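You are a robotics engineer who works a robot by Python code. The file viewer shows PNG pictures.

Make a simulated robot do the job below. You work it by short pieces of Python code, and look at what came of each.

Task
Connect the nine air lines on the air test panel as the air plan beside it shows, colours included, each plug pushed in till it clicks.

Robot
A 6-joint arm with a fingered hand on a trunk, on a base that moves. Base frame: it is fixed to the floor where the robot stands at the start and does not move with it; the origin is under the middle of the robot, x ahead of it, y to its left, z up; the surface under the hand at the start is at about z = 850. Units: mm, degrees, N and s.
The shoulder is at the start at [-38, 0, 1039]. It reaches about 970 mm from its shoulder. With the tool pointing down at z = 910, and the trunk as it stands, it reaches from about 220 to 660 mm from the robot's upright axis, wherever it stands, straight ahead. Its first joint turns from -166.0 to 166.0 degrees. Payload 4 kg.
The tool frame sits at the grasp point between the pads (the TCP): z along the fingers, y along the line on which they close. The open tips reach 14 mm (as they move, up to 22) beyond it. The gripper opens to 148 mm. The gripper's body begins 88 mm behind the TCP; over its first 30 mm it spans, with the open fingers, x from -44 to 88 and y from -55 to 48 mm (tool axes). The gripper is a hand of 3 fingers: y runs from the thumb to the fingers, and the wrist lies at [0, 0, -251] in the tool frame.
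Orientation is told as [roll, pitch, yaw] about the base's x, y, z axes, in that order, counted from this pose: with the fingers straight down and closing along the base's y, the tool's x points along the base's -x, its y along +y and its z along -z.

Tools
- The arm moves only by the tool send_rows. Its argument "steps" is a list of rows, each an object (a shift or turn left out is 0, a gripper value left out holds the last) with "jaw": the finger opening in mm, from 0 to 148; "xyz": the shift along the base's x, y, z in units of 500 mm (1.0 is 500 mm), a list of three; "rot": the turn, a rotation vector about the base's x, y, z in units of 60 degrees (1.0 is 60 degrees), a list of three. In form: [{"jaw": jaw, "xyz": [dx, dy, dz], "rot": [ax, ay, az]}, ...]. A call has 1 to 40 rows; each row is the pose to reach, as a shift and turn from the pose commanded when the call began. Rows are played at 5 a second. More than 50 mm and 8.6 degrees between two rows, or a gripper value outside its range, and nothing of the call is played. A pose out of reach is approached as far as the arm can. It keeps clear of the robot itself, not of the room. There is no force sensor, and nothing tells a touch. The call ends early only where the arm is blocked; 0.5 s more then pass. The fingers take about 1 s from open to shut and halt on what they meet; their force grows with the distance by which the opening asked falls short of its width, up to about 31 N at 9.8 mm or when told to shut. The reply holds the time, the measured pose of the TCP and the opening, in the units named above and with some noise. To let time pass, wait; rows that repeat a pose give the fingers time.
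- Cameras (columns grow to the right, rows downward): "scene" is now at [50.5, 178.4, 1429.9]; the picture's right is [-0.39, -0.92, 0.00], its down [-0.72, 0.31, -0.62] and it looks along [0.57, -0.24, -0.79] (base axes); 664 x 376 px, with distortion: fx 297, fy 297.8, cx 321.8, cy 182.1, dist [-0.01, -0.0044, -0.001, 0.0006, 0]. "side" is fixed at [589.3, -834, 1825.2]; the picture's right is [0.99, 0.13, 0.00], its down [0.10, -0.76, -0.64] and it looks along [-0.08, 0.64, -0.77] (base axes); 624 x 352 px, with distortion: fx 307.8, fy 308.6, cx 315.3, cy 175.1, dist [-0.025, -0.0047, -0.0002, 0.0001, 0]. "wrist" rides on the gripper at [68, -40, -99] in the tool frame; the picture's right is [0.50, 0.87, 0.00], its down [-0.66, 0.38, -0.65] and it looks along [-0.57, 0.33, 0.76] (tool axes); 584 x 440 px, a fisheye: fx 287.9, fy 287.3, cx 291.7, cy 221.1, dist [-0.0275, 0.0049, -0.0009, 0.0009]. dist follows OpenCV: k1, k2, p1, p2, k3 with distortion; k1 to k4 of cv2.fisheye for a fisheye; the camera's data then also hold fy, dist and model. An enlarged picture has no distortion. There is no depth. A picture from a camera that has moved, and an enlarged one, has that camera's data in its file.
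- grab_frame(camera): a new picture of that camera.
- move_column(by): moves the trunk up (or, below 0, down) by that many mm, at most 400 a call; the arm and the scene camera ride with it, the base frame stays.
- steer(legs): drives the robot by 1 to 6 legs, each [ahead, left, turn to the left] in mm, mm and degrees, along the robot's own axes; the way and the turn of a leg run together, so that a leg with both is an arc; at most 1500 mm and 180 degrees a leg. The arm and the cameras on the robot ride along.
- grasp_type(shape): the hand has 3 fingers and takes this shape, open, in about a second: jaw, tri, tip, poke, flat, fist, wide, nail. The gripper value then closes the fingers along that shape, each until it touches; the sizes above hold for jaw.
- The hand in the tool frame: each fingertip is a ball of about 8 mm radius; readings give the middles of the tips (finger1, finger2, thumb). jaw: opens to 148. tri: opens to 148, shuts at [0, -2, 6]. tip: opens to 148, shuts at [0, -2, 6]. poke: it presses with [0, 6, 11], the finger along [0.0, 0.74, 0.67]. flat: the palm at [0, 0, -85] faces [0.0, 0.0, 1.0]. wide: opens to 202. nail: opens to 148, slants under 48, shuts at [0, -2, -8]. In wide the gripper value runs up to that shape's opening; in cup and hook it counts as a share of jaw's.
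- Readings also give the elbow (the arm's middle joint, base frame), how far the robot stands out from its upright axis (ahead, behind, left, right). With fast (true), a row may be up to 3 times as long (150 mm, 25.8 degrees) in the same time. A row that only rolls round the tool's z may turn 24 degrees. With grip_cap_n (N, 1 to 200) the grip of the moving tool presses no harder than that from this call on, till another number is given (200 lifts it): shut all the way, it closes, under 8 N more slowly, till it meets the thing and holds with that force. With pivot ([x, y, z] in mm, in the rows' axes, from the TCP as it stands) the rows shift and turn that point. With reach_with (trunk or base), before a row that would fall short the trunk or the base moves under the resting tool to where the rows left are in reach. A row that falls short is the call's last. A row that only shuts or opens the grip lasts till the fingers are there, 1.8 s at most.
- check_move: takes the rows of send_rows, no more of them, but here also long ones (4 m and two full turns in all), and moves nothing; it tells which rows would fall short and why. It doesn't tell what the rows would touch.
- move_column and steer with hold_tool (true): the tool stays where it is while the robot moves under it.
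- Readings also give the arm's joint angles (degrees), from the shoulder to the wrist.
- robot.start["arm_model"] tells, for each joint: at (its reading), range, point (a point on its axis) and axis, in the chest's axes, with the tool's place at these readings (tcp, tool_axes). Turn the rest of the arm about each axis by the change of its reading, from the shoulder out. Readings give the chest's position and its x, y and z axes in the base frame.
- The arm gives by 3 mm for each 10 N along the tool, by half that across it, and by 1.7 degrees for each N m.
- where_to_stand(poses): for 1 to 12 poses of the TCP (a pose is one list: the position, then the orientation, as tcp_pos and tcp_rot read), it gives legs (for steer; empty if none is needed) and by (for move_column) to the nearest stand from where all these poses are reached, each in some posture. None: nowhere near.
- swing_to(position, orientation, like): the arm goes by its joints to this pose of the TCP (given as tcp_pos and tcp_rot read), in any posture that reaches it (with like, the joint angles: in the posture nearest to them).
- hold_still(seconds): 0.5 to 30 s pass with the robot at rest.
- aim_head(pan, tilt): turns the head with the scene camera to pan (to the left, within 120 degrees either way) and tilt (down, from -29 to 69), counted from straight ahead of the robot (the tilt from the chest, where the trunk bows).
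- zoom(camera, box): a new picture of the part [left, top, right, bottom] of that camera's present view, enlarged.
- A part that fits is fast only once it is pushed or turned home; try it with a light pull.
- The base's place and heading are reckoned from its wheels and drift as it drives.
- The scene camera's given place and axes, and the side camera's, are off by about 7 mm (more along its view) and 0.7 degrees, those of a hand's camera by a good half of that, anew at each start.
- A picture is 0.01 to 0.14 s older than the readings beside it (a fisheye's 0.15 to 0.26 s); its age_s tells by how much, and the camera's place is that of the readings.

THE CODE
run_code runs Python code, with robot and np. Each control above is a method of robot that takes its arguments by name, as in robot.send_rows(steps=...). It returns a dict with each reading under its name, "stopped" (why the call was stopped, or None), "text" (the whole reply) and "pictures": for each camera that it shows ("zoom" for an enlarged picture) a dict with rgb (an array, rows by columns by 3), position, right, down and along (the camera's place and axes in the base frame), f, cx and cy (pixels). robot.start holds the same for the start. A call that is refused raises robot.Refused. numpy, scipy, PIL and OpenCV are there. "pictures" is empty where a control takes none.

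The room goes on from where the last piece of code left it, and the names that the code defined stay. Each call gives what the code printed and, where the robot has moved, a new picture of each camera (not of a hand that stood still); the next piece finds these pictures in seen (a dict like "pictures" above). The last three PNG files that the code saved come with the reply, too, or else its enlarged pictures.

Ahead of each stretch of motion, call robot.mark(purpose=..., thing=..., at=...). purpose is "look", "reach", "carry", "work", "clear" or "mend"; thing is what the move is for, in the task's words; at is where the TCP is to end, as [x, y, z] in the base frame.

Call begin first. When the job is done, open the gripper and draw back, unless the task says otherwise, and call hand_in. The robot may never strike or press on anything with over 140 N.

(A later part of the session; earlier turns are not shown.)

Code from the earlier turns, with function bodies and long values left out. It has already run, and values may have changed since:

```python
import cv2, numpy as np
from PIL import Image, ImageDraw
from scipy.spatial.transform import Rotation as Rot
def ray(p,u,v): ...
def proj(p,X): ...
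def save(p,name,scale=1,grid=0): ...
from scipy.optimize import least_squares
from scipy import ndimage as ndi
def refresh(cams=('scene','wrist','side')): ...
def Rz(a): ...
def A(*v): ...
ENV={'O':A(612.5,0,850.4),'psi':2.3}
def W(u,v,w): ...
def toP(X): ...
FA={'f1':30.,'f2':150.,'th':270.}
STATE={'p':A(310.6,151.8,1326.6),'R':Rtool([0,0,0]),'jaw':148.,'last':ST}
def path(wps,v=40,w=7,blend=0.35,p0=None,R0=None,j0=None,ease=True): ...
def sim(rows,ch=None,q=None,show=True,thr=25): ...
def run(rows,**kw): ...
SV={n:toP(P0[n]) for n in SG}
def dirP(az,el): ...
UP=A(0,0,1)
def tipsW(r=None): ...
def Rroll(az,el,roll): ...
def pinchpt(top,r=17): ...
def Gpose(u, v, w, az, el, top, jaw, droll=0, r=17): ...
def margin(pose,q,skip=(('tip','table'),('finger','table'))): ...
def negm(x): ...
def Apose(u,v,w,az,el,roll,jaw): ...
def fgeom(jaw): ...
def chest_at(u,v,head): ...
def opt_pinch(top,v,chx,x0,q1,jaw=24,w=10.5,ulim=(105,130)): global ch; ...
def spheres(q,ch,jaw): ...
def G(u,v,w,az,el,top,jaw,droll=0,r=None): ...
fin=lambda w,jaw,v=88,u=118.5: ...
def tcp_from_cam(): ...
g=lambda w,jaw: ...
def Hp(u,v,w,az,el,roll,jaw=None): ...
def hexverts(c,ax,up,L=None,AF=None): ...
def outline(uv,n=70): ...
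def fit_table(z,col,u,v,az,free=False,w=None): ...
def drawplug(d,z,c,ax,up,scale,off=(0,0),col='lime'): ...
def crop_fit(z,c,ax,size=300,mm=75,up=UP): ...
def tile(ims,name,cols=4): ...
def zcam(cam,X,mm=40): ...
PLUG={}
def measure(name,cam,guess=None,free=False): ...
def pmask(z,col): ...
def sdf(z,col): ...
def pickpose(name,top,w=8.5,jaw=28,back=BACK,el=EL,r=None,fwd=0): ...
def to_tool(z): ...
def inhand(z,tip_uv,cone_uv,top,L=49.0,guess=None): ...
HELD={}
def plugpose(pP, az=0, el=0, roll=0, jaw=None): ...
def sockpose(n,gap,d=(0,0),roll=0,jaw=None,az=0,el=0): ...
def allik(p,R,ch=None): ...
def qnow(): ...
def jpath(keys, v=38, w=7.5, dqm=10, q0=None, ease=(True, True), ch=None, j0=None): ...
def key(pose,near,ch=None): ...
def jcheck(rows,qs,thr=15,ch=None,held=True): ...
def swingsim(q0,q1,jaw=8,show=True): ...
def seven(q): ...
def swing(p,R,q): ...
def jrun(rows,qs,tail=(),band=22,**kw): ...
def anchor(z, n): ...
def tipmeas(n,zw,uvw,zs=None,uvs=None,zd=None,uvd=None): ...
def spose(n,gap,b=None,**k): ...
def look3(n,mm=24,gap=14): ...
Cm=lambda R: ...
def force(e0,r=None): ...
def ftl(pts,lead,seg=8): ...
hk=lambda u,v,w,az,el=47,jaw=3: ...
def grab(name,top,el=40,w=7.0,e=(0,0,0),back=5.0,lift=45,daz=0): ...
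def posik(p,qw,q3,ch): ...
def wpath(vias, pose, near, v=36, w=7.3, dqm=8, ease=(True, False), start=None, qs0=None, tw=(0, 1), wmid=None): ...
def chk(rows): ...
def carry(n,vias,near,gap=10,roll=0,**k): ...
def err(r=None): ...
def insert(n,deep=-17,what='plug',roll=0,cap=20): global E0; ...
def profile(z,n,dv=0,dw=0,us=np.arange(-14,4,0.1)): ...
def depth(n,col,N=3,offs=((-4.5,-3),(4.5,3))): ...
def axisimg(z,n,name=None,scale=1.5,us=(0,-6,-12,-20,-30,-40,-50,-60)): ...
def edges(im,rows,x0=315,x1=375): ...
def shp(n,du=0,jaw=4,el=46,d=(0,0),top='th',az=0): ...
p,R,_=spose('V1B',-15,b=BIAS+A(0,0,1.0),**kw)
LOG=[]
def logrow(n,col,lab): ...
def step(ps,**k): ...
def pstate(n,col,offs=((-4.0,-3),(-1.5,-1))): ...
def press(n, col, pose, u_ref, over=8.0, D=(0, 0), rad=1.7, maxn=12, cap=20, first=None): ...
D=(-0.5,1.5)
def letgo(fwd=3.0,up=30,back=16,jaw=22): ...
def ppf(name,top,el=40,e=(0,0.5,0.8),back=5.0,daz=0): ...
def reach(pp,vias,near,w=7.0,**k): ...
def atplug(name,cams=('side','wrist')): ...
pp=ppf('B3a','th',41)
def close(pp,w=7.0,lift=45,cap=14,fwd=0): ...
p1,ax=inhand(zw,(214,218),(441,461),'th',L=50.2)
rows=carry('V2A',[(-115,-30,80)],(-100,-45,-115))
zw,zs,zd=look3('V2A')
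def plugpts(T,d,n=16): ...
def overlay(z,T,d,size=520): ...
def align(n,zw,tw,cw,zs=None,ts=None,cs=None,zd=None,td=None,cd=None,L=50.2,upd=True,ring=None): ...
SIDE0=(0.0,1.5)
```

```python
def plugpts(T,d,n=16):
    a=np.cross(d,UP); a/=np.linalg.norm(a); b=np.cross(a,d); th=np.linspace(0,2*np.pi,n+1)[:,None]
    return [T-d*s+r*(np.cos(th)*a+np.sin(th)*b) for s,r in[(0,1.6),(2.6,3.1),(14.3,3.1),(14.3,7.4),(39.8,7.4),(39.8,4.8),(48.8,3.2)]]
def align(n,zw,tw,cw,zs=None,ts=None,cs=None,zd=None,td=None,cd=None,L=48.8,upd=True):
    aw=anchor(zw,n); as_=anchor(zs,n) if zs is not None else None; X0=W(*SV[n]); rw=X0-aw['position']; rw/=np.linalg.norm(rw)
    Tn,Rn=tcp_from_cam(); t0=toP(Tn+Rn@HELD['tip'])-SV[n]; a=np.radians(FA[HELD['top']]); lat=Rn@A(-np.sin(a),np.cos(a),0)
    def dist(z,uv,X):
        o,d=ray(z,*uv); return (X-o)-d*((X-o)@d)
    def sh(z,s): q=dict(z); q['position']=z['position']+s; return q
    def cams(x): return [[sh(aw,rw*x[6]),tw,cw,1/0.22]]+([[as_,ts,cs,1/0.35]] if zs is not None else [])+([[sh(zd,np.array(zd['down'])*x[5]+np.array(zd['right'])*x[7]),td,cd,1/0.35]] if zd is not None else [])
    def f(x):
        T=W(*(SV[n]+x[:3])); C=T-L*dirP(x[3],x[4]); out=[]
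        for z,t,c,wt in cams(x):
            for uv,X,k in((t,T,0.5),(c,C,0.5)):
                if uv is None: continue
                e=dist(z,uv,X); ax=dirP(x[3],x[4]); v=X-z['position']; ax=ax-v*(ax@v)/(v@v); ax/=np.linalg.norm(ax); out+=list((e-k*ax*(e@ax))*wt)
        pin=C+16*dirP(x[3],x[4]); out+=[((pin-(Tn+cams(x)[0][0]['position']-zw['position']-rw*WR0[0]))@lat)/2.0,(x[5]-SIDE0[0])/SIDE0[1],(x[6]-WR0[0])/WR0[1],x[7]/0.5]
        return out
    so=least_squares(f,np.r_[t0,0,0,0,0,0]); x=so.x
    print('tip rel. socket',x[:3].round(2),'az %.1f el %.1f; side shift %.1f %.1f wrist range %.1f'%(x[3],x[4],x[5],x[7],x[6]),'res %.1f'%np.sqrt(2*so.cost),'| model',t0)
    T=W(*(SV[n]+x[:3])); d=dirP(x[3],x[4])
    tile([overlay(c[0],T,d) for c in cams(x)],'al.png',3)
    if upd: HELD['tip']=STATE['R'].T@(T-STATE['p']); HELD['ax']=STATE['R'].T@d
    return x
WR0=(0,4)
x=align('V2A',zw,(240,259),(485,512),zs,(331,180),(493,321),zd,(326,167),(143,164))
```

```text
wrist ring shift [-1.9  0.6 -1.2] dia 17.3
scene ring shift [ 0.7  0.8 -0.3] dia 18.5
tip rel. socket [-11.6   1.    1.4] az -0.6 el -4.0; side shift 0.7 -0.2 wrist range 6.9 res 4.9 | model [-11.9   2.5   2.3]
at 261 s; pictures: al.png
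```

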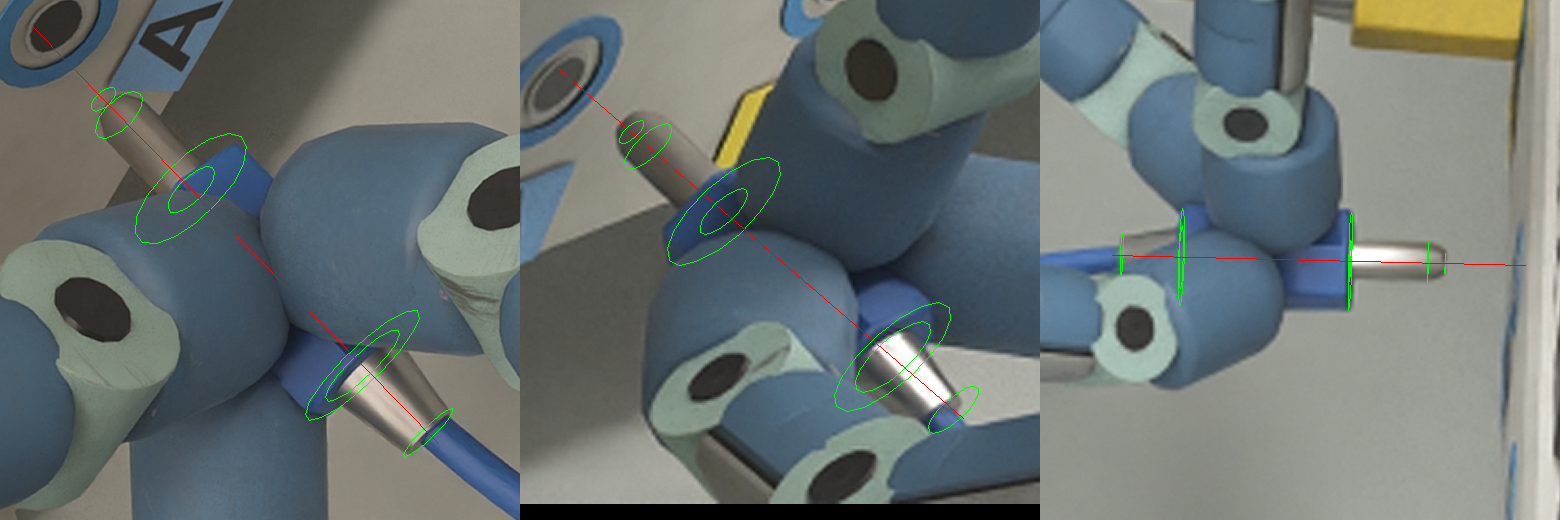

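```python
def crops(items,h=40,sc=5):
    ims=[]
    for z,uv in items:
        im=Image.fromarray(z['rgb']).transform((2*h*sc,2*h*sc),Image.EXTENT,(uv[0]-h+.5,uv[1]-h+.5,uv[0]+h+.5,uv[1]+h+.5),Image.BICUBIC); d=ImageDraw.Draw(im); c=h*sc
        d.line([(c-8,c),(c+8,c)],fill='red'); d.line([(c,c-8),(c,c+8)],fill='red'); ims.append(im)
    tile(ims,'cr.png',3)
crops([(zw,(240,259)),(zs,(331,180)),(zd,(326,167)),(zw,(485,512)),(zs,(493,321)),(zd,(143,164))])
```

```text
at 261 s; pictures: cr.png
```

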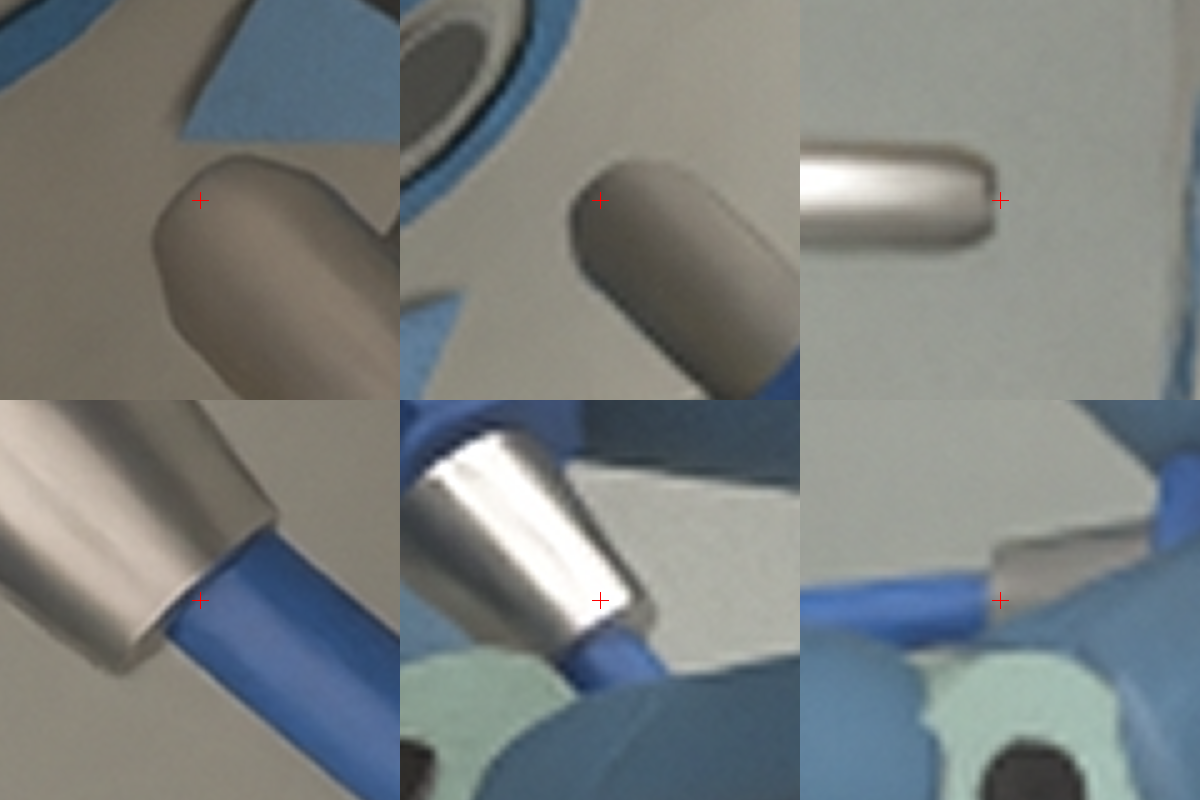

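```python
x=align('V2A',zw,(241,260),(484.2,511.4),zs,(332,181),(494.2,328.4),zd,(325,166.4),(141.6,165.2),L=49.3)
```

```text
wrist ring shift [-1.9  0.6 -1.2] dia 17.3
scene ring shift [ 0.7  0.8 -0.3] dia 18.5
tip rel. socket [-11.9   1.1   1.4] az -1.0 el -5.0; side shift 0.7 -0.3 wrist range 4.6 res 4.4 | model [-11.7   2.1   2.7]
at 261 s; pictures: al.png
```

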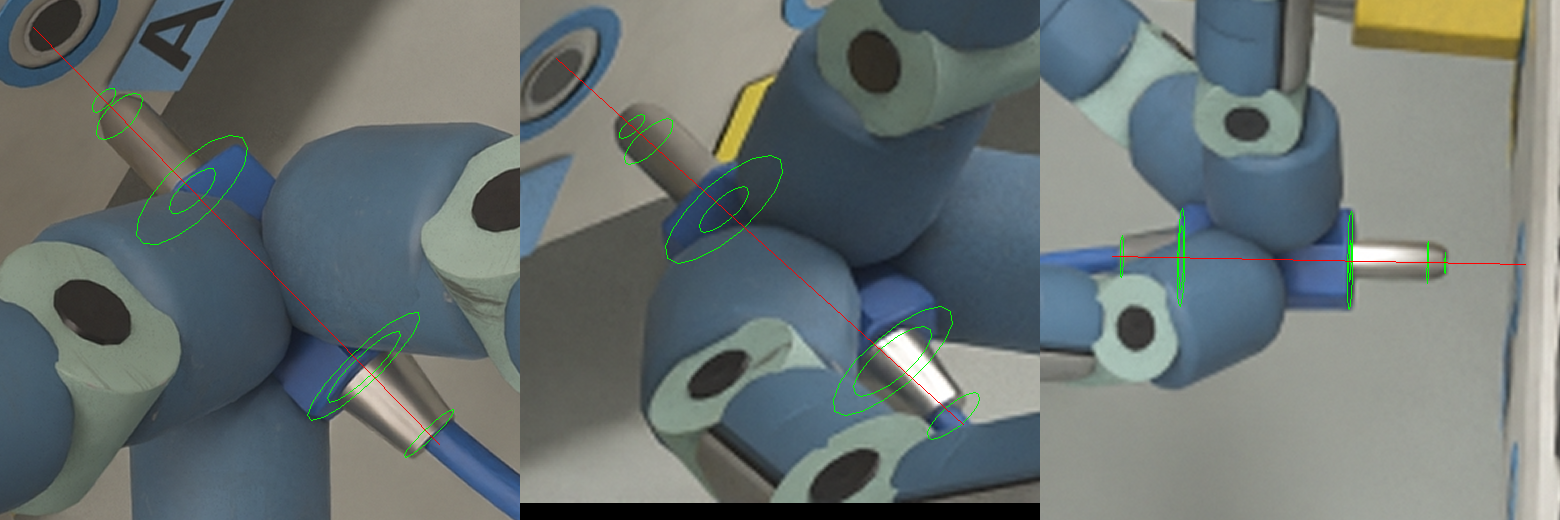

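```python
def pstate(n,col,offs=((-3.0,-2.5),(-1.0,-1))):
    z=zcam('side',W(*(SV[n]-A(8,0,0))),45); e=[]
    for dv,dw in offs:
        us,c=profile(z,n,dv,dw,us=np.arange(-13,4,0.05)); ch={'b':c[:,2]-c[:,0],'y':c[:,0]-c[:,2],'r':c[:,0]-c[:,1]}[col]; g=np.gradient(ndi.gaussian_filter1d(ch,6)); m=us<1.2
        i=np.argmin(np.where(m,g,1e9)); w_=np.clip(-g[max(i-12,0):i+13],0,None)**2; e.append((us[max(i-12,0):i+13]*w_).sum()/w_.sum())
    return e[0],e[1]-e[0],np.nan,z
BIAS=A(0,0,0)
def ins(n,g,up=0.2,lf=0.05,d=(0,0),jaw=8,**k):
    x=max(0,-7.5-g); return sockpose(n,g,(lf*x+d[0],up*x+d[1]),jaw=jaw,**k)
n='V2A'; E0=err(); robot.mark(purpose='work',thing='blue plug into V2 A',at=ins(n,-14)[0].tolist())
r=run(path([ins(n,3),ins(n,-8)],v=3.5,blend=0.2)); z=logrow(n,'b',-8)
for g in(-11,-14,-17,-19.5):
    step(ins(n,g)); z=logrow(n,'b',g)
zw,zs,zd=look3(n)
```

```text
t 262.7 stopped None tcp [588.4, -25.0, 935.1] [-42.1, 2.6, 90.5] err [-0.4  0.6  1.2] [-0.1  0.   0.1] open 16.2
    -8 cmd  -24.6 tcp  -25.0 err [-0.4  0.6  1.2] hex  -7.29 tilt  0.06 lat   nan  cmd-hex -17.31 [ 1.7  2.7 -5.5]
   -11 cmd  -21.6 tcp  -24.4 err [-2.8  0.5  2. ] hex  -5.95 tilt  0.20 lat   nan  cmd-hex -15.65 [ 3.4  4.2 -6. ]
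   -14 cmd  -18.6 tcp  -22.4 err [-3.8  1.2  2. ] hex  -5.37 tilt  0.21 lat   nan  cmd-hex -13.23 [ 3.7  4.2 -5.2]
   -17 cmd  -15.6 tcp  -18.8 err [-3.2  2.2  2.5] hex  -5.05 tilt  0.25 lat   nan  cmd-hex -10.55 [ 3.7  5.1 -5.2]
 -19.5 cmd  -13.1 tcp  -17.8 err [-4.7  1.2  1.4] hex  -4.99 tilt  0.25 lat   nan  cmd-hex  -8.11 [ 3.7  5.1 -5.2]
at 265 s; pictures: scene, wrist, side, 1114_zoom.png, 1115_zoom.png, 1116_zoom.png
```

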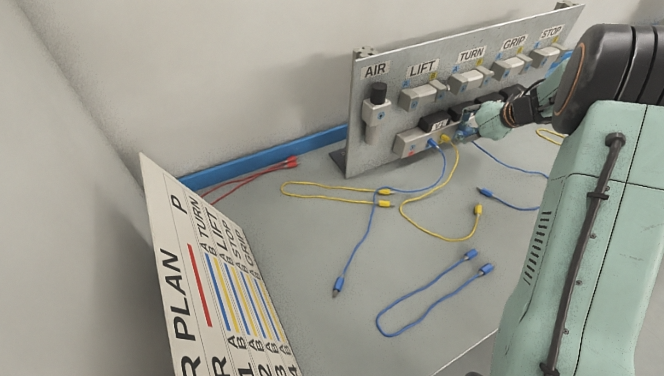

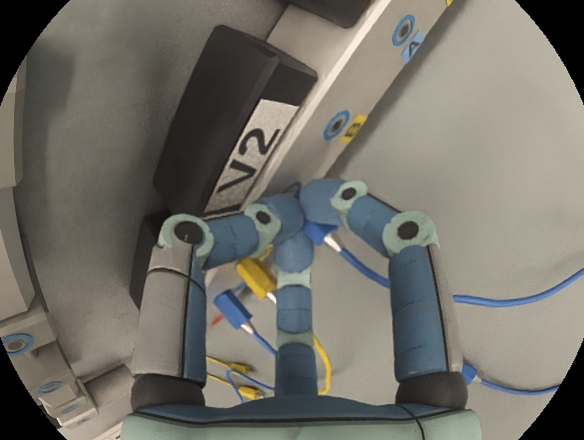

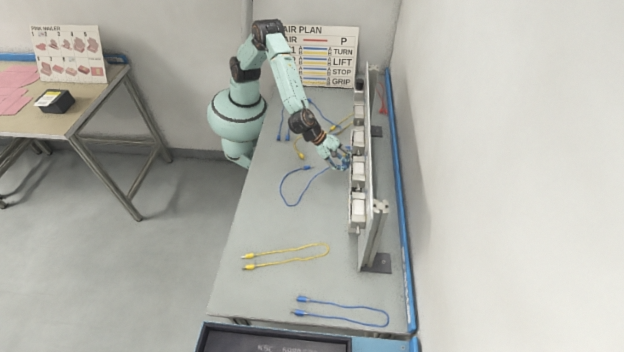

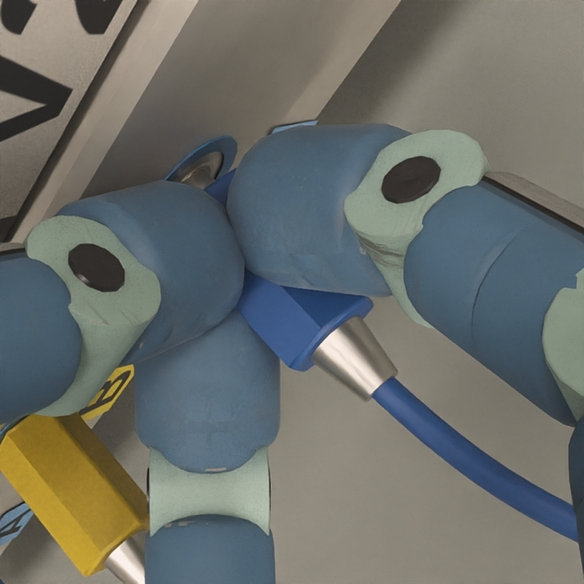

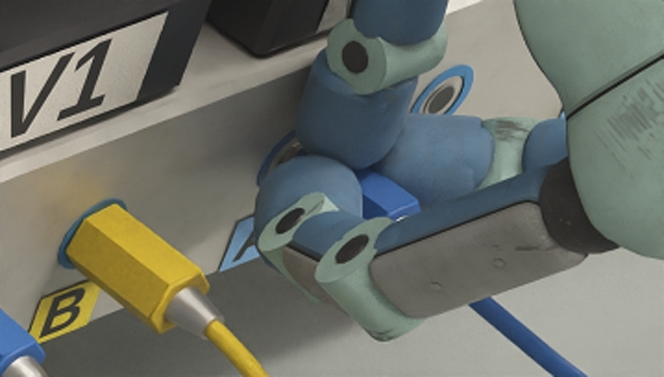

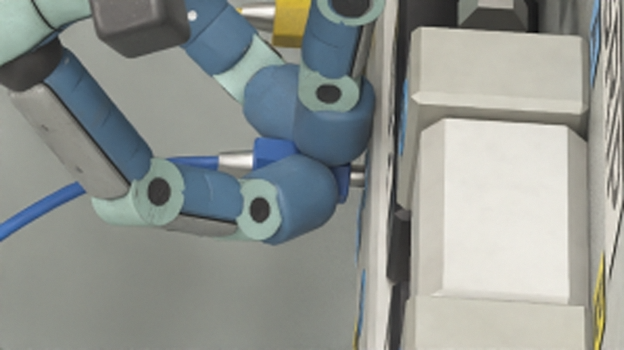

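```python
def chroma(c,col): return {'b':c[...,2]-c[...,0]-0.9*np.abs(c[...,1]-0.5*(c[...,0]+c[...,2])),'y':c[...,0]-c[...,2],'r':c[...,0]-c[...,1]}[col]
def tiltside(z,n,col,uf,span=(2.5,21)):
    ts=np.arange(-14,0,0.04); us=np.arange(uf-span[1],uf-span[0],1.0); ed=[]
    dn=Rz(-ENV['psi'])@np.array(z['down']); e=-A(0,dn[1],dn[2]); e/=np.linalg.norm(e)
    for u in us:
        P=W(*(SV[n]+A(u,0,0)))+np.outer(ts,Rz(ENV['psi'])@e); uv=proj(z,P)
        c=np.stack([ndi.map_coordinates(z['rgb'][...,k].astype(float),[uv[:,1],uv[:,0]],order=1) for k in range(3)],1)
        g=np.gradient(ndi.gaussian_filter1d(chroma(c,col),5)); m=(ts>-11)&(ts<-4); i=np.argmax(np.where(m,g,-1e9)); w_=np.clip(g[max(i-10,0):i+11],0,None)**2; ed.append((ts[max(i-10,0):i+11]*w_).sum()/w_.sum())
    ed=np.array(ed); so=least_squares(lambda x:x[0]+x[1]*(us-uf)-ed,[np.median(ed),0],loss='cauchy',f_scale=0.12)
    return -np.degrees(so.x[1]),so.x[0],float(np.mean(np.abs(so.fun)<0.25))
def logrow(n,col,lab):
    r=STATE['last']; uf,dd,_,z=pstate(n,col); tp=toP(np.array(r['tcp_pos']))-SV[n]; cp=toP(STATE['p'])-SV[n]; t,e0,q=tiltside(z,n,col,uf)
    LOG.append((lab,cp,tp,uf,t,z['rgb'],q)); print('%6s cmd'%lab,cp.round(1),'err',(tp-cp).round(1),'hex %6.2f (%4.1f) rear-up %5.1f deg (edge %.1f q %.1f)'%(uf,dd,t,e0,q),np.round(r['fingertips'],1)[:,1]); return z
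for m,c in(('V1A','b'),('V1B','y')):
    uf,_,_,z=pstate(m,c); print(m,uf,tiltside(z,m,c,-1))
D=(-0.5,0.3); EL2=38
p,R=STATE['p'],STATE['R']
rows=[(p-dirP(0,0)*4-UP*1.2,R,12.),(p-dirP(0,0)*8-UP*1.5,R,19.)]
rows+=path([shp(n,-1.5,19,el=EL2,d=(D[0],1.5)),shp(n,0,8,el=EL2,d=D)],v=7,p0=rows[-1][0],R0=R,j0=19,ease=False)
sim(rows); r=run(rows,grip_cap_n=20); z=logrow(n,'b','sh'); print([ (toP(t)-SV[n]).round(1) for t in tipsW()])
zw,zs,zd=look3(n)
```

```text
V1A 0.17849801950092675 (np.float64(-0.10477353812874837), np.float64(-5.636032188213656), 0.15789473684210525)
code155:9: RuntimeWarning: invalid value encountered in scalar divide
  g=np.gradient(ndi.gaussian_filter1d(chroma(c,col),5)); m=(ts>-11)&(ts<-4); i=np.argmax(np.where(m,g,-1e9)); w_=np.clip(g[max(i-10,0):i+11],0,None)**2; ed.append((ts[max(i-10,0):i+11]*w_).sum()/w_.sum())
Traceback (most recent call last):
  File "code155", line 16, in <module>
    uf,_,_,z=pstate(m,c); print(m,uf,tiltside(z,m,c,-1))
                                     ~~~~~~~~^^^^^^^^^^
  File "code155", line 10, in tiltside
    ed=np.array(ed); so=least_squares(lambda x:x[0]+x[1]*(us-uf)-ed,[np.median(ed),0],loss='cauchy',f_scale=0.12)
                        ~~~~~~~~~~~~~^^^^^^^^^^^^^^^^^^^^^^^^^^^^^^^^^^^^^^^^^^^^^^^^^^^^^^^^^^^^^^^^^^^^^^^^^^^^
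ValueError: Initial guess is outside of provided bounds
at 267 s; pictures: 1118_zoom.png, 1119_zoom.png
```

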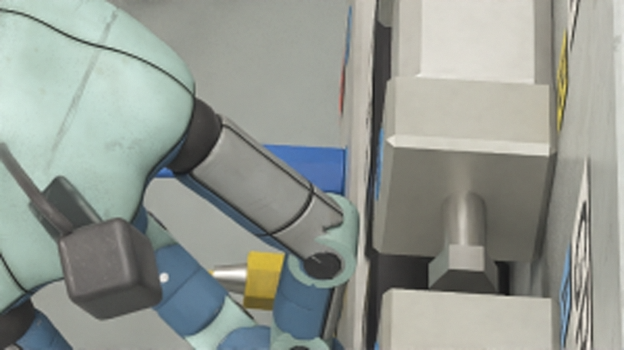

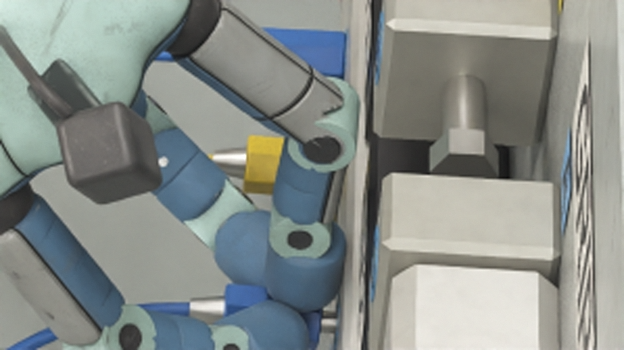

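```python
_ts=tiltside
def tiltside(z,n,col,uf,span=(2.5,21)):
    try:
        with np.errstate(all='ignore'): return _ts(z,n,col,uf,span)
    except Exception: return np.nan,np.nan,0.
D=(-0.5,0.3); EL2=38
p,R=STATE['p'],STATE['R']
rows=[(p-dirP(0,0)*5-UP*1.2,R,12.),(p-dirP(0,0)*9-UP*1.5,R,19.)]
rows+=path([shp(n,-1.5,19,el=EL2,d=(D[0],1.5)),shp(n,0,8,el=EL2,d=D)],v=7,p0=rows[-1][0],R0=R,j0=19,ease=False)
sim(rows); r=run(rows,grip_cap_n=20); z=logrow(n,'b','sh'); print([ (toP(t)-SV[n]).round(1) for t in tipsW()])
zw,zs,zd=look3(n)
```

```text
6 rows; ik err 0.0 max dq 5 limit margin 51 min|q5| 43 q [  58.6   35.    93.1  -97.2  -51.3 -118.9] [(-5, 'tip-manif', 0), (-1, 'finger-valves', 0), (1, 'tip-valves', 0), (7, 'finger-manif', 0)]
t 271.1 stopped None tcp [571.6, -25.1, 934.8] [-51.8, 0.0, 92.5] err [-0.4  0.   1.8] [-0.   0.2 -0.2] open 10.2
    sh cmd [-41.4  -0.5   8.2] err [-0.4  0.   1.8] hex  -5.44 ( 0.2) rear-up   0.9 deg (edge -7.0 q 1.0) [ 4.1  2.4 -7.6]
[array([-40.6,  -8.7,   3.8]), array([-41.3,   6.9,   6.6]), array([-34.4,  -0.9,  13.9])]
at 271 s; pictures: scene, wrist, side, 1125_zoom.png, 1126_zoom.png, 1127_zoom.png
```

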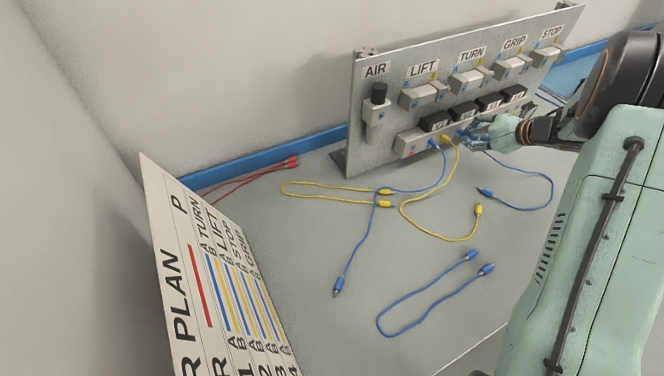

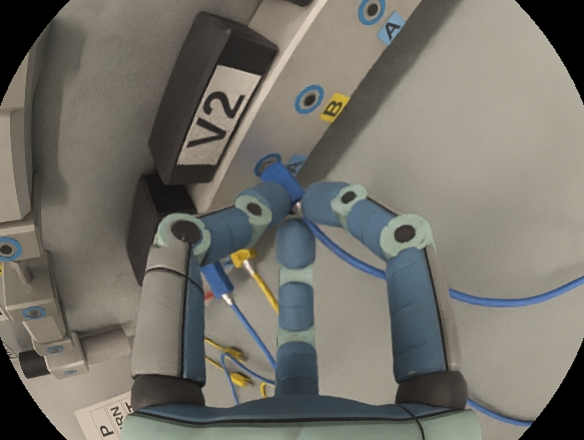

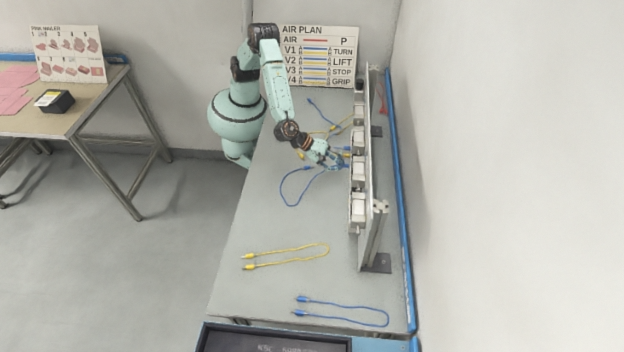

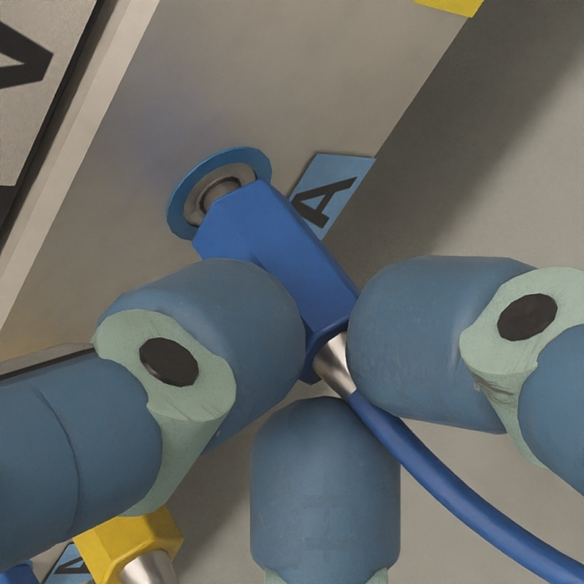

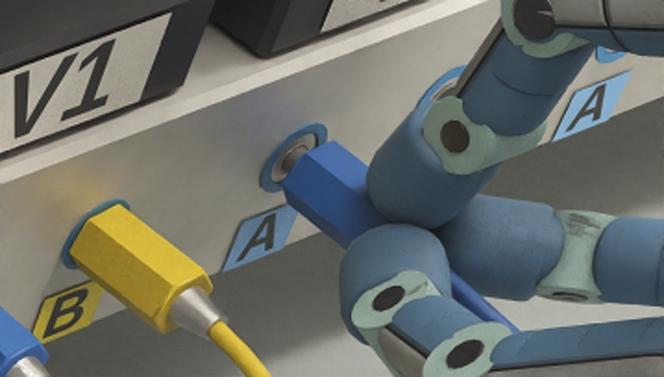

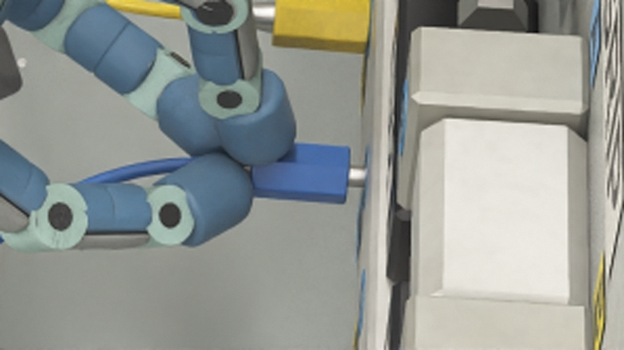

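```python
def press(n,col,du0,D,el=38,jaw=8,t0=0.7,gain=0.45,fmax=34,maxn=10,top='th',stepu=2.5):
    dv,dw=D; du=du0; uf=LOG[-1][3]; e0=(LOG[-1][2]-LOG[-1][1])[0]
    for i in range(maxn):
        step(shp(n,du,jaw,el=el,d=(dv,dw),top=top)); logrow(n,col,'%.1f'%du); _,cp,tp,uf,t,_,q=LOG[-1]; F=-((tp-cp)[0]-e0)/0.2
        if uf>-1.45 and F>17: return True
        if q>0.5: dw-=gain*np.clip(t-t0,-4,4)
        if F<fmax: du+=stepu
    return False
ok=press(n,'b',4,(-0.3,-1.0)); print(ok)
zw,zs,zd=look3(n)
```

```text
4.0 cmd [-37.4  -0.3   6.9] err [-2.4  0.9  1.3] hex  -5.48 ( 0.1) rear-up  -0.8 deg (edge -7.3 q 0.9) [  6.7   6.5 -12.1]
   6.5 cmd [-34.9  -0.3   7.6] err [-3.4  1.5  2.1] hex  -5.41 ( 0.1) rear-up  -1.0 deg (edge -7.4 q 1.0) [  7.2   6.4 -10.6]
   9.0 cmd [-32.4  -0.3   8.3] err [-5.8  1.2  2.6] hex  -5.33 ( 0.1) rear-up  -1.8 deg (edge -7.4 q 1.0) [  7.8   6.4 -10.6]
  11.5 cmd [-29.9  -0.3   9.4] err [-6.7 -0.   3.1] hex  -4.75 (-0.0) rear-up  -2.5 deg (edge -7.5 q 0.9) [  8.7   5.8 -10.6]
  14.0 cmd [-27.4  -0.3  10.9] err [-5.5 -0.2  1.9] hex  -0.24 ( 0.2) rear-up  -2.0 deg (edge -7.3 q 0.9) [  8.3   5.5 -10.6]
True
at 275 s; pictures: scene, wrist, side, 1142_zoom.png, 1143_zoom.png, 1144_zoom.png
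```

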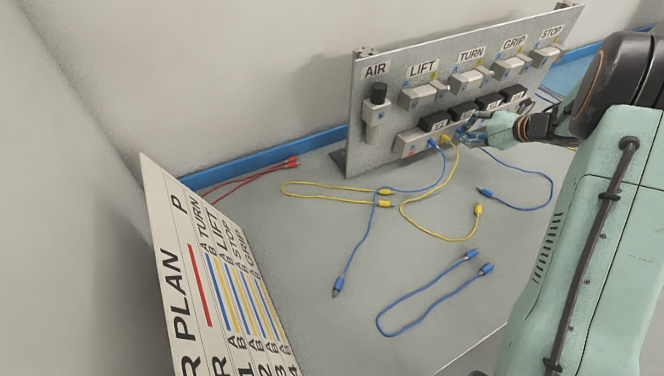

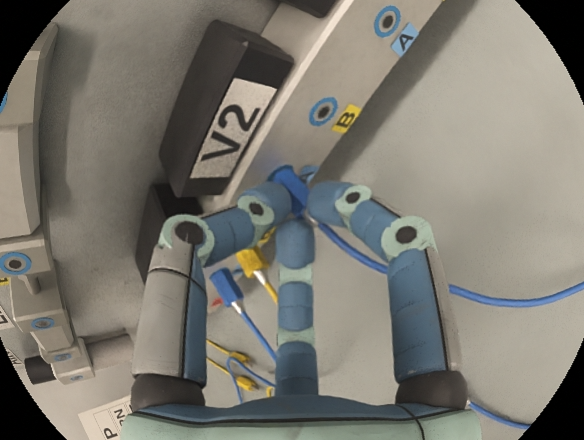

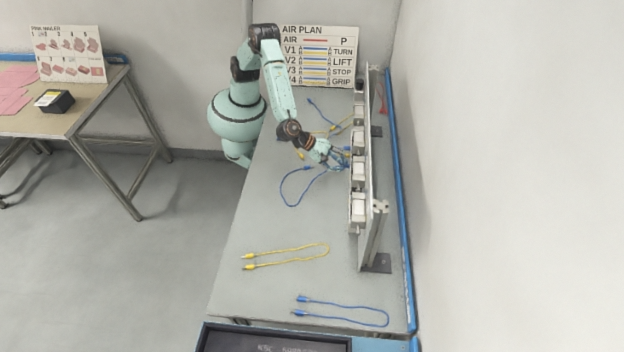

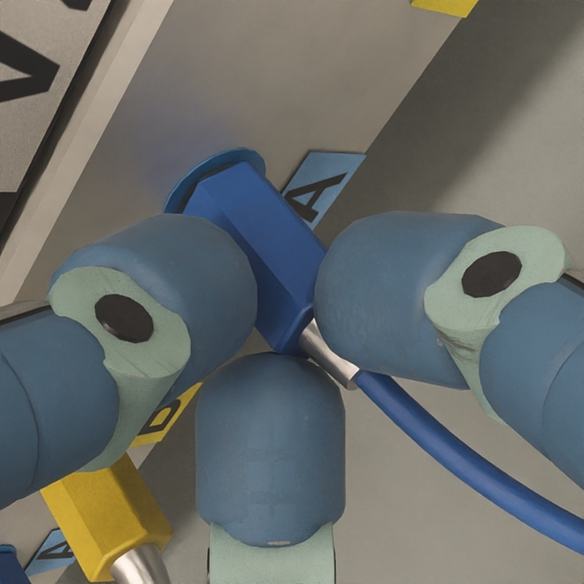

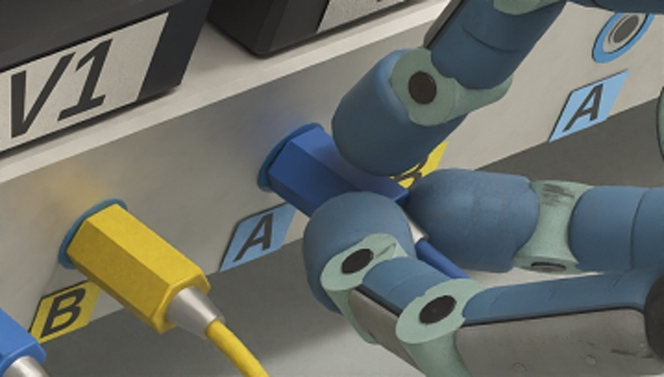

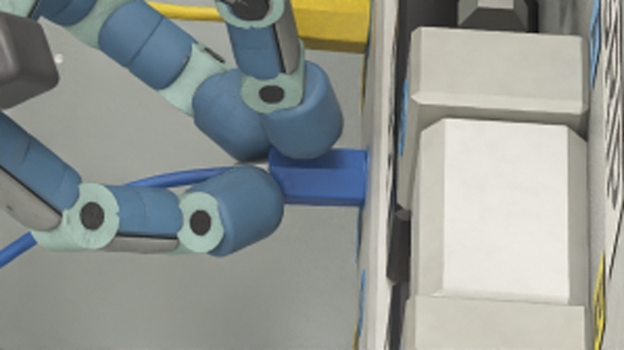

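```python
def letgo2(relax=7,up=30,back=14,jaw=24):
    p,R=STATE['p'],STATE['R']; d=dirP(0,0)
    rows=[(p-d*relax,R,14.)]
    rows+=path([(p-d*(relax+back*0.4)+UP*up*0.4,R,jaw-3),(p-d*(relax+back)+UP*up,R,jaw)],v=16,p0=rows[-1][0],j0=14,ease=False); return rows
robot.mark(purpose='clear',thing='blue plug in V2 A',at=letgo2()[-1][0].tolist())
r=run(letgo2(up=40,back=25))
refresh(); ims=[measure('B2a','side'),measure('B2a','scene')]
for m,c in(('V1A','b'),('V1B','y'),('V2A','b')):
    uf,_,_,z=pstate(m,c); print(m,round(uf,2),np.round(tiltside(z,m,c,-1),2))
for el,daz in((40,0),(44,0),(44,-6),(44,6)):
    ps=ppf('B2a','th',el,daz=daz)(7); print(el,daz,[q.round() for q in allik(ps[0],ps[1])])
ps=sockpose('TA',5); print([q.round() for q in allik(ps[0],ps[1])])
tile(ims,'m.png'); save(z,'z.png')
```

```text
t 275.9 stopped None tcp [555.9, -24.0, 978.3] [-52.1, -0.1, 92.6] err [1.9 1.7 2.6] [ 0.1 -0.1 -0.1] open 23.7
B2a side [-208.5  469.2  128.9] fit 0.79
B2a scene [-209.6  471.5  128.7] fit 0.80
V1A 0.22 [-0.4 -7.5  1. ]
V1B -1.12 [ 1.3 -7.1  1. ]
V2A -0.23 [-0.3 -7.2  1. ]
40 0 [array([  15.,   26.,  116., -152.,  -75., -166.]), array([ 15.,  26., 116.,  28.,  75.,  14.])]
44 0 [array([  14.,   23.,  118., -152.,  -72., -165.]), array([ 14.,  23., 118.,  28.,  72.,  15.])]
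44 -6 [array([  16.,   22.,  120., -149.,  -70., -164.]), array([ 16.,  22., 120.,  31.,  70.,  16.])]
44 6 [array([  12.,   24.,  116., -156.,  -73., -166.]), array([ 12.,  24., 116.,  24.,  73.,  14.])]
[array([  55.,   18.,   89., -124.,  -50.,  -85.]), array([55., 18., 89., 56., 50., 95.])]
at 276 s; pictures: scene, wrist, side, m.png, z.png
```

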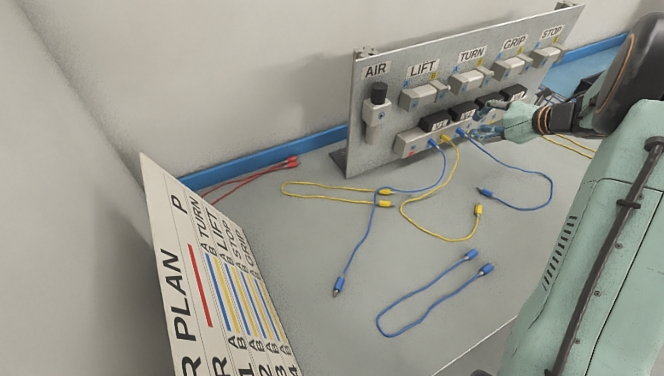

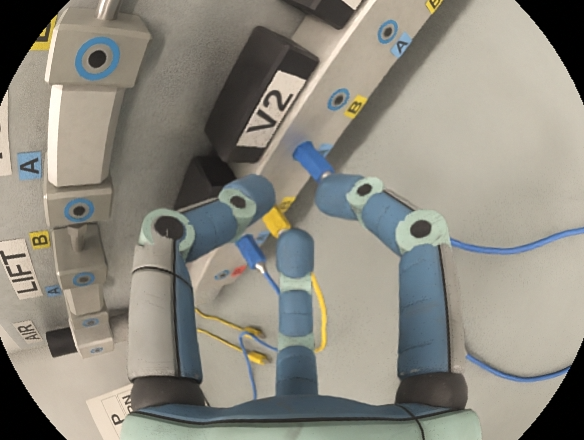

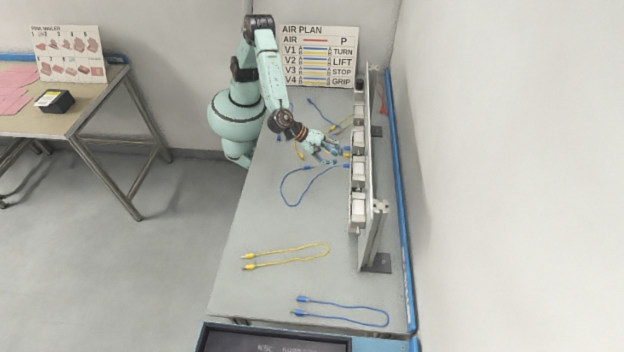

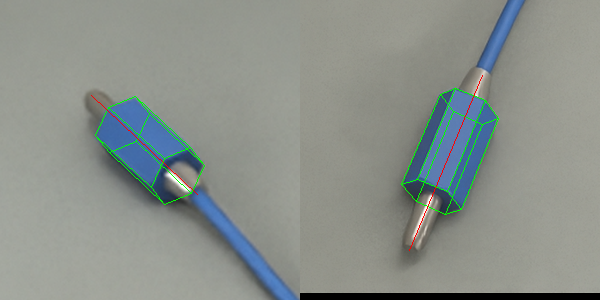

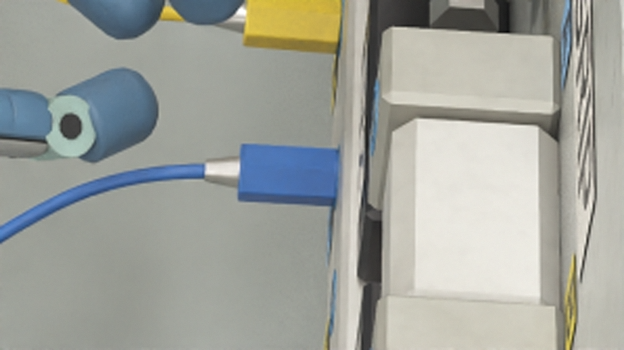

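```python
PLUG['B2a']=(-209.4,471.2,128.8)
pp=ppf('B2a','th',43,back=6)
rows=reach(pp,[(-150,130,140),(-185,380,90)],(-152,-72,-165))
robot.mark(purpose='reach',thing='free blue plug for TURN A',at=pp(7)[0].tolist())
s=sim(rows,show=False)
if s['lim']>4 and not [l for l in s['low'] if 'table' not in l[1] and l[0]<15]:
    r=run(rows,grip_cap_n=8); _=atplug('B2a')
```

```text
24 rows; ik err 0.0 max dq 5 limit margin 6 min|q5| 55 q [  14.2   24.   117.4 -152.1  -72.7 -165.6] [(-2, 'tip-table', 23), (4, 'finger-table', 23)]
every row is in reach
[[  61.   29.   96. -103.  -55. -116.]
 [  49.    8.  121. -134.  -69. -146.]
 [  15.   21.  115. -153.  -78. -164.]]
t 281.1 stopped None tcp [384.0, 462.2, 870.7] [-47.2, 0.0, -138.5] err [0.9 1.6 0.6] [0.1 0.1 0. ] open 27.4
tips rel. plug [array([ -5.2, -20.3,   6.1]), array([-6.2, 17.8,  6.4]), array([16.4, -1.3, 31. ])]
B2a wrist [-206.1  467.9  129.3] fit 0.69
 wrist fit rel. [-4.6 -0.5]
at 281 s; pictures: scene, wrist, side, 1161_zoom.png, 1162_zoom.png, 1163_zoom.png
```

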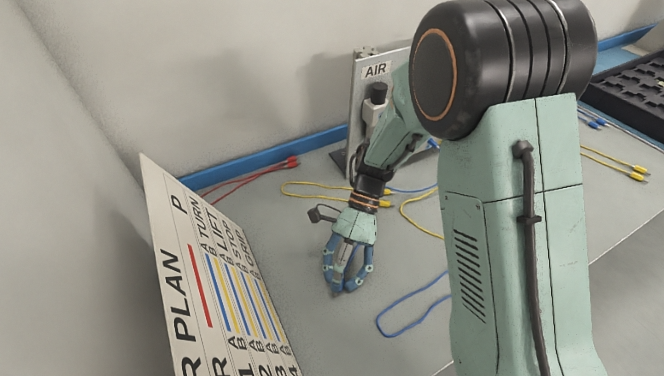

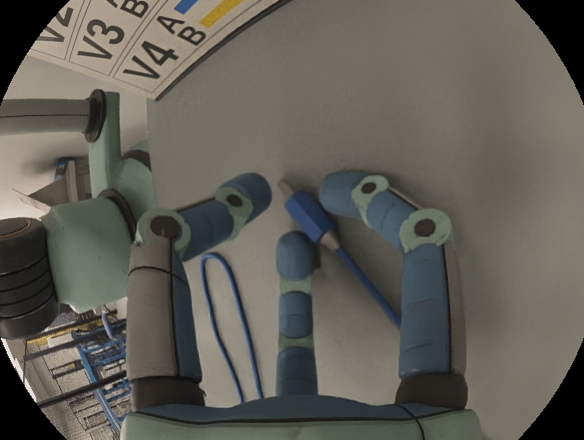

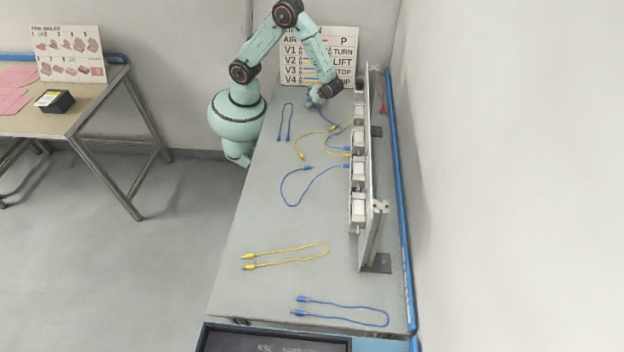

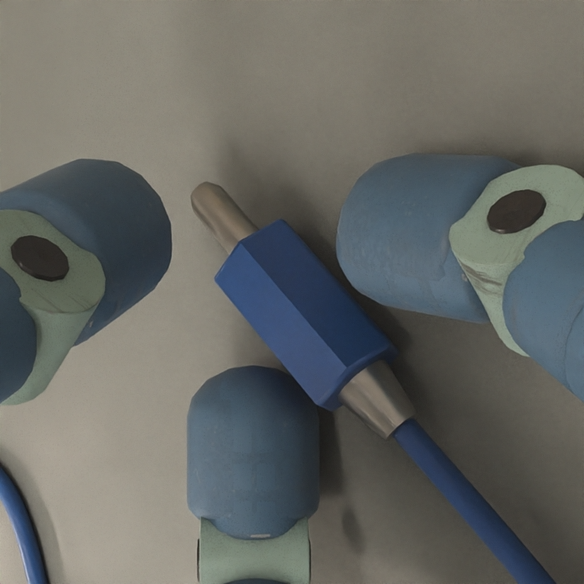

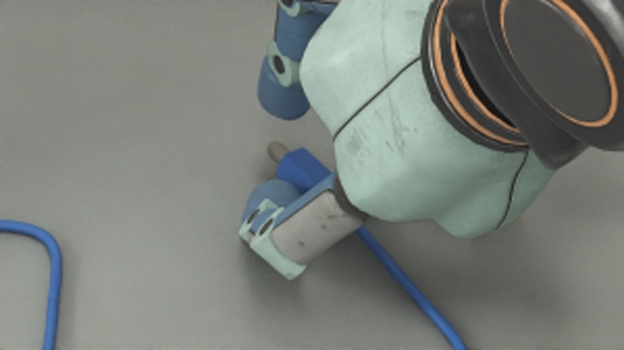

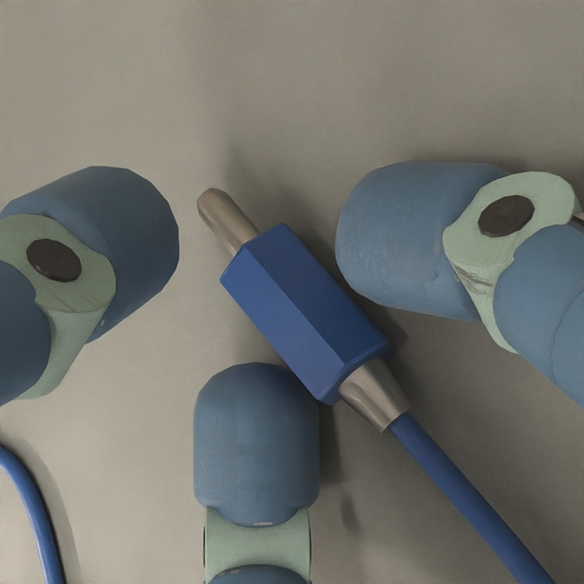

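```python
zw=close(pp,fwd=-5,lift=50)
```

```text
t 291.9 stopped None tcp [387.1, 455.8, 868.9] [-47.2, 0.0, -138.5] err [-0.8  0.6  1.1] [0.1 0.1 0. ] open 17.3
[[12.1, 4.2, 2.8], [-11.4, 3.8, 2.7], [-0.5, -9.1, 1.4]]
t 293.8 stopped None tcp [384.2, 462.3, 918.3] [-47.2, -0.1, -138.6] err [1.6 1.1 0.5] [ 0.1  0.2 -0.1] open 16.0
[[10.8, 1.7, 3.7], [-11.1, 1.6, 3.5], [0.5, -6.8, 1.2]]
at 294 s; pictures: scene, wrist, side, 1170_zoom.png
```

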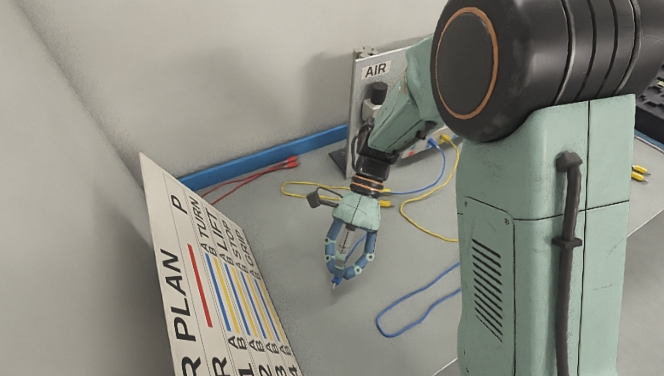

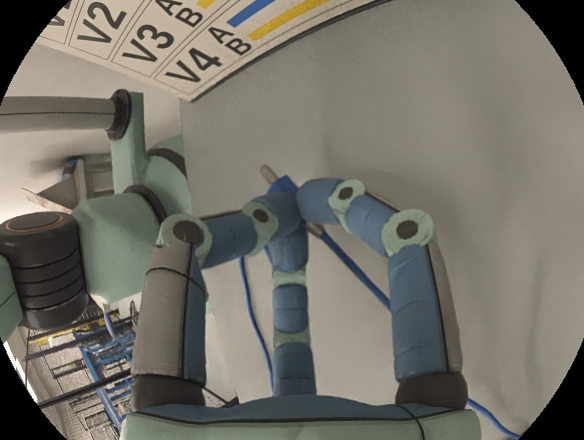

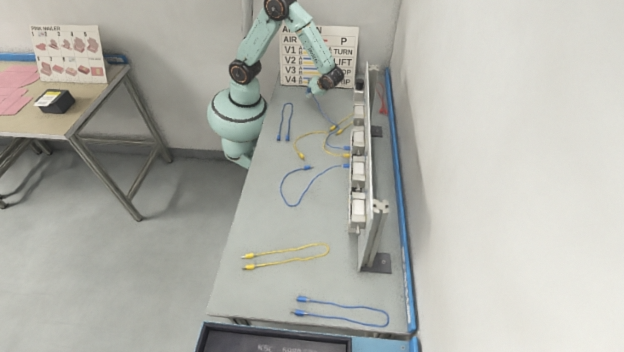

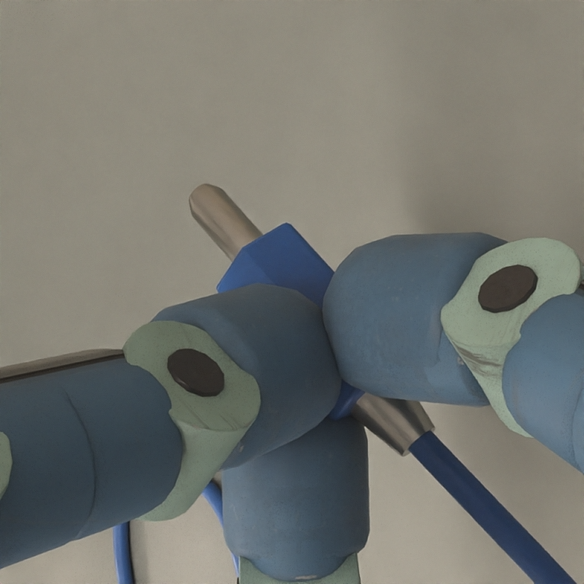

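```python
def sethold(zw,tip,cone,top='th',up=3.5):
    p1,ax=inhand(zw,tip,cone,top,L=50.2); a=np.radians(FA[top]); lat=A(-np.sin(a),np.cos(a),0); pin=p1-ax*33
    ax=Rot.from_rotvec(lat*np.radians(up)).apply(ax); HELD.update(tip=pin+ax*33,ax=ax,top=top); print(HELD)
sethold(zw,(199,191),(420,443)); BIAS=A(0,1.0,1.5); n='TA'
rows=carry(n,[(-200,380,130),(-165,150,220),(-125,40,232)],(-124,-50,-85))
robot.mark(purpose='carry',thing='blue plug to TURN A',at=spose(n,10)[0].tolist())
s=sim(rows,show=False)
if s['lim']>4 and not [l for l in s['low'] if l[0]<12]:
    r=run(rows); zw,zs,zd=look3(n)
```

```text
tip [ -0.3 -20.9  33.2] cone [ 0.1 14.4 -2.5] pitch above tool z 44.8 yaw -0.4
{'tip': array([ -0.3, -22.3,  31.7]), 'ax': array([-0. , -0.7,  0.7]), 'top': 'th'}
23 rows; ik err 0.0 max dq 6 limit margin 11 min|q5| 54 q [  56.8   18.9   88.5 -124.3  -54.4  -86.1] []
every row is in reach
[[  16.   16.  118. -152.  -78. -161.]
 [  51.   -5.  120. -140.  -69. -130.]
 [  60.   17.   92. -124.  -56.  -89.]]
[-230.  492.   67.] [-219.  463.   89.] [-207.  430.  110.] [-194.  391.  128.] [-180.  347.  147.] [-166.  295.  168.] [-151.  236.  188.] [-134.  169.  204.] [-113.   95.  215.] [-73.  31. 221.] [-26.  17. 214.] [-10.  17. 212.] t 298.8 stopped None tcp [563.5, 17.1, 1071.4] [-41.8, 0.5, 92.2] err [-0.2 -0.  -1. ] [ 0.  -0.1 -0. ] open 15.9
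at 299 s; pictures: scene, wrist, side, 1177_zoom.png, 1178_zoom.png, 1179_zoom.png
```

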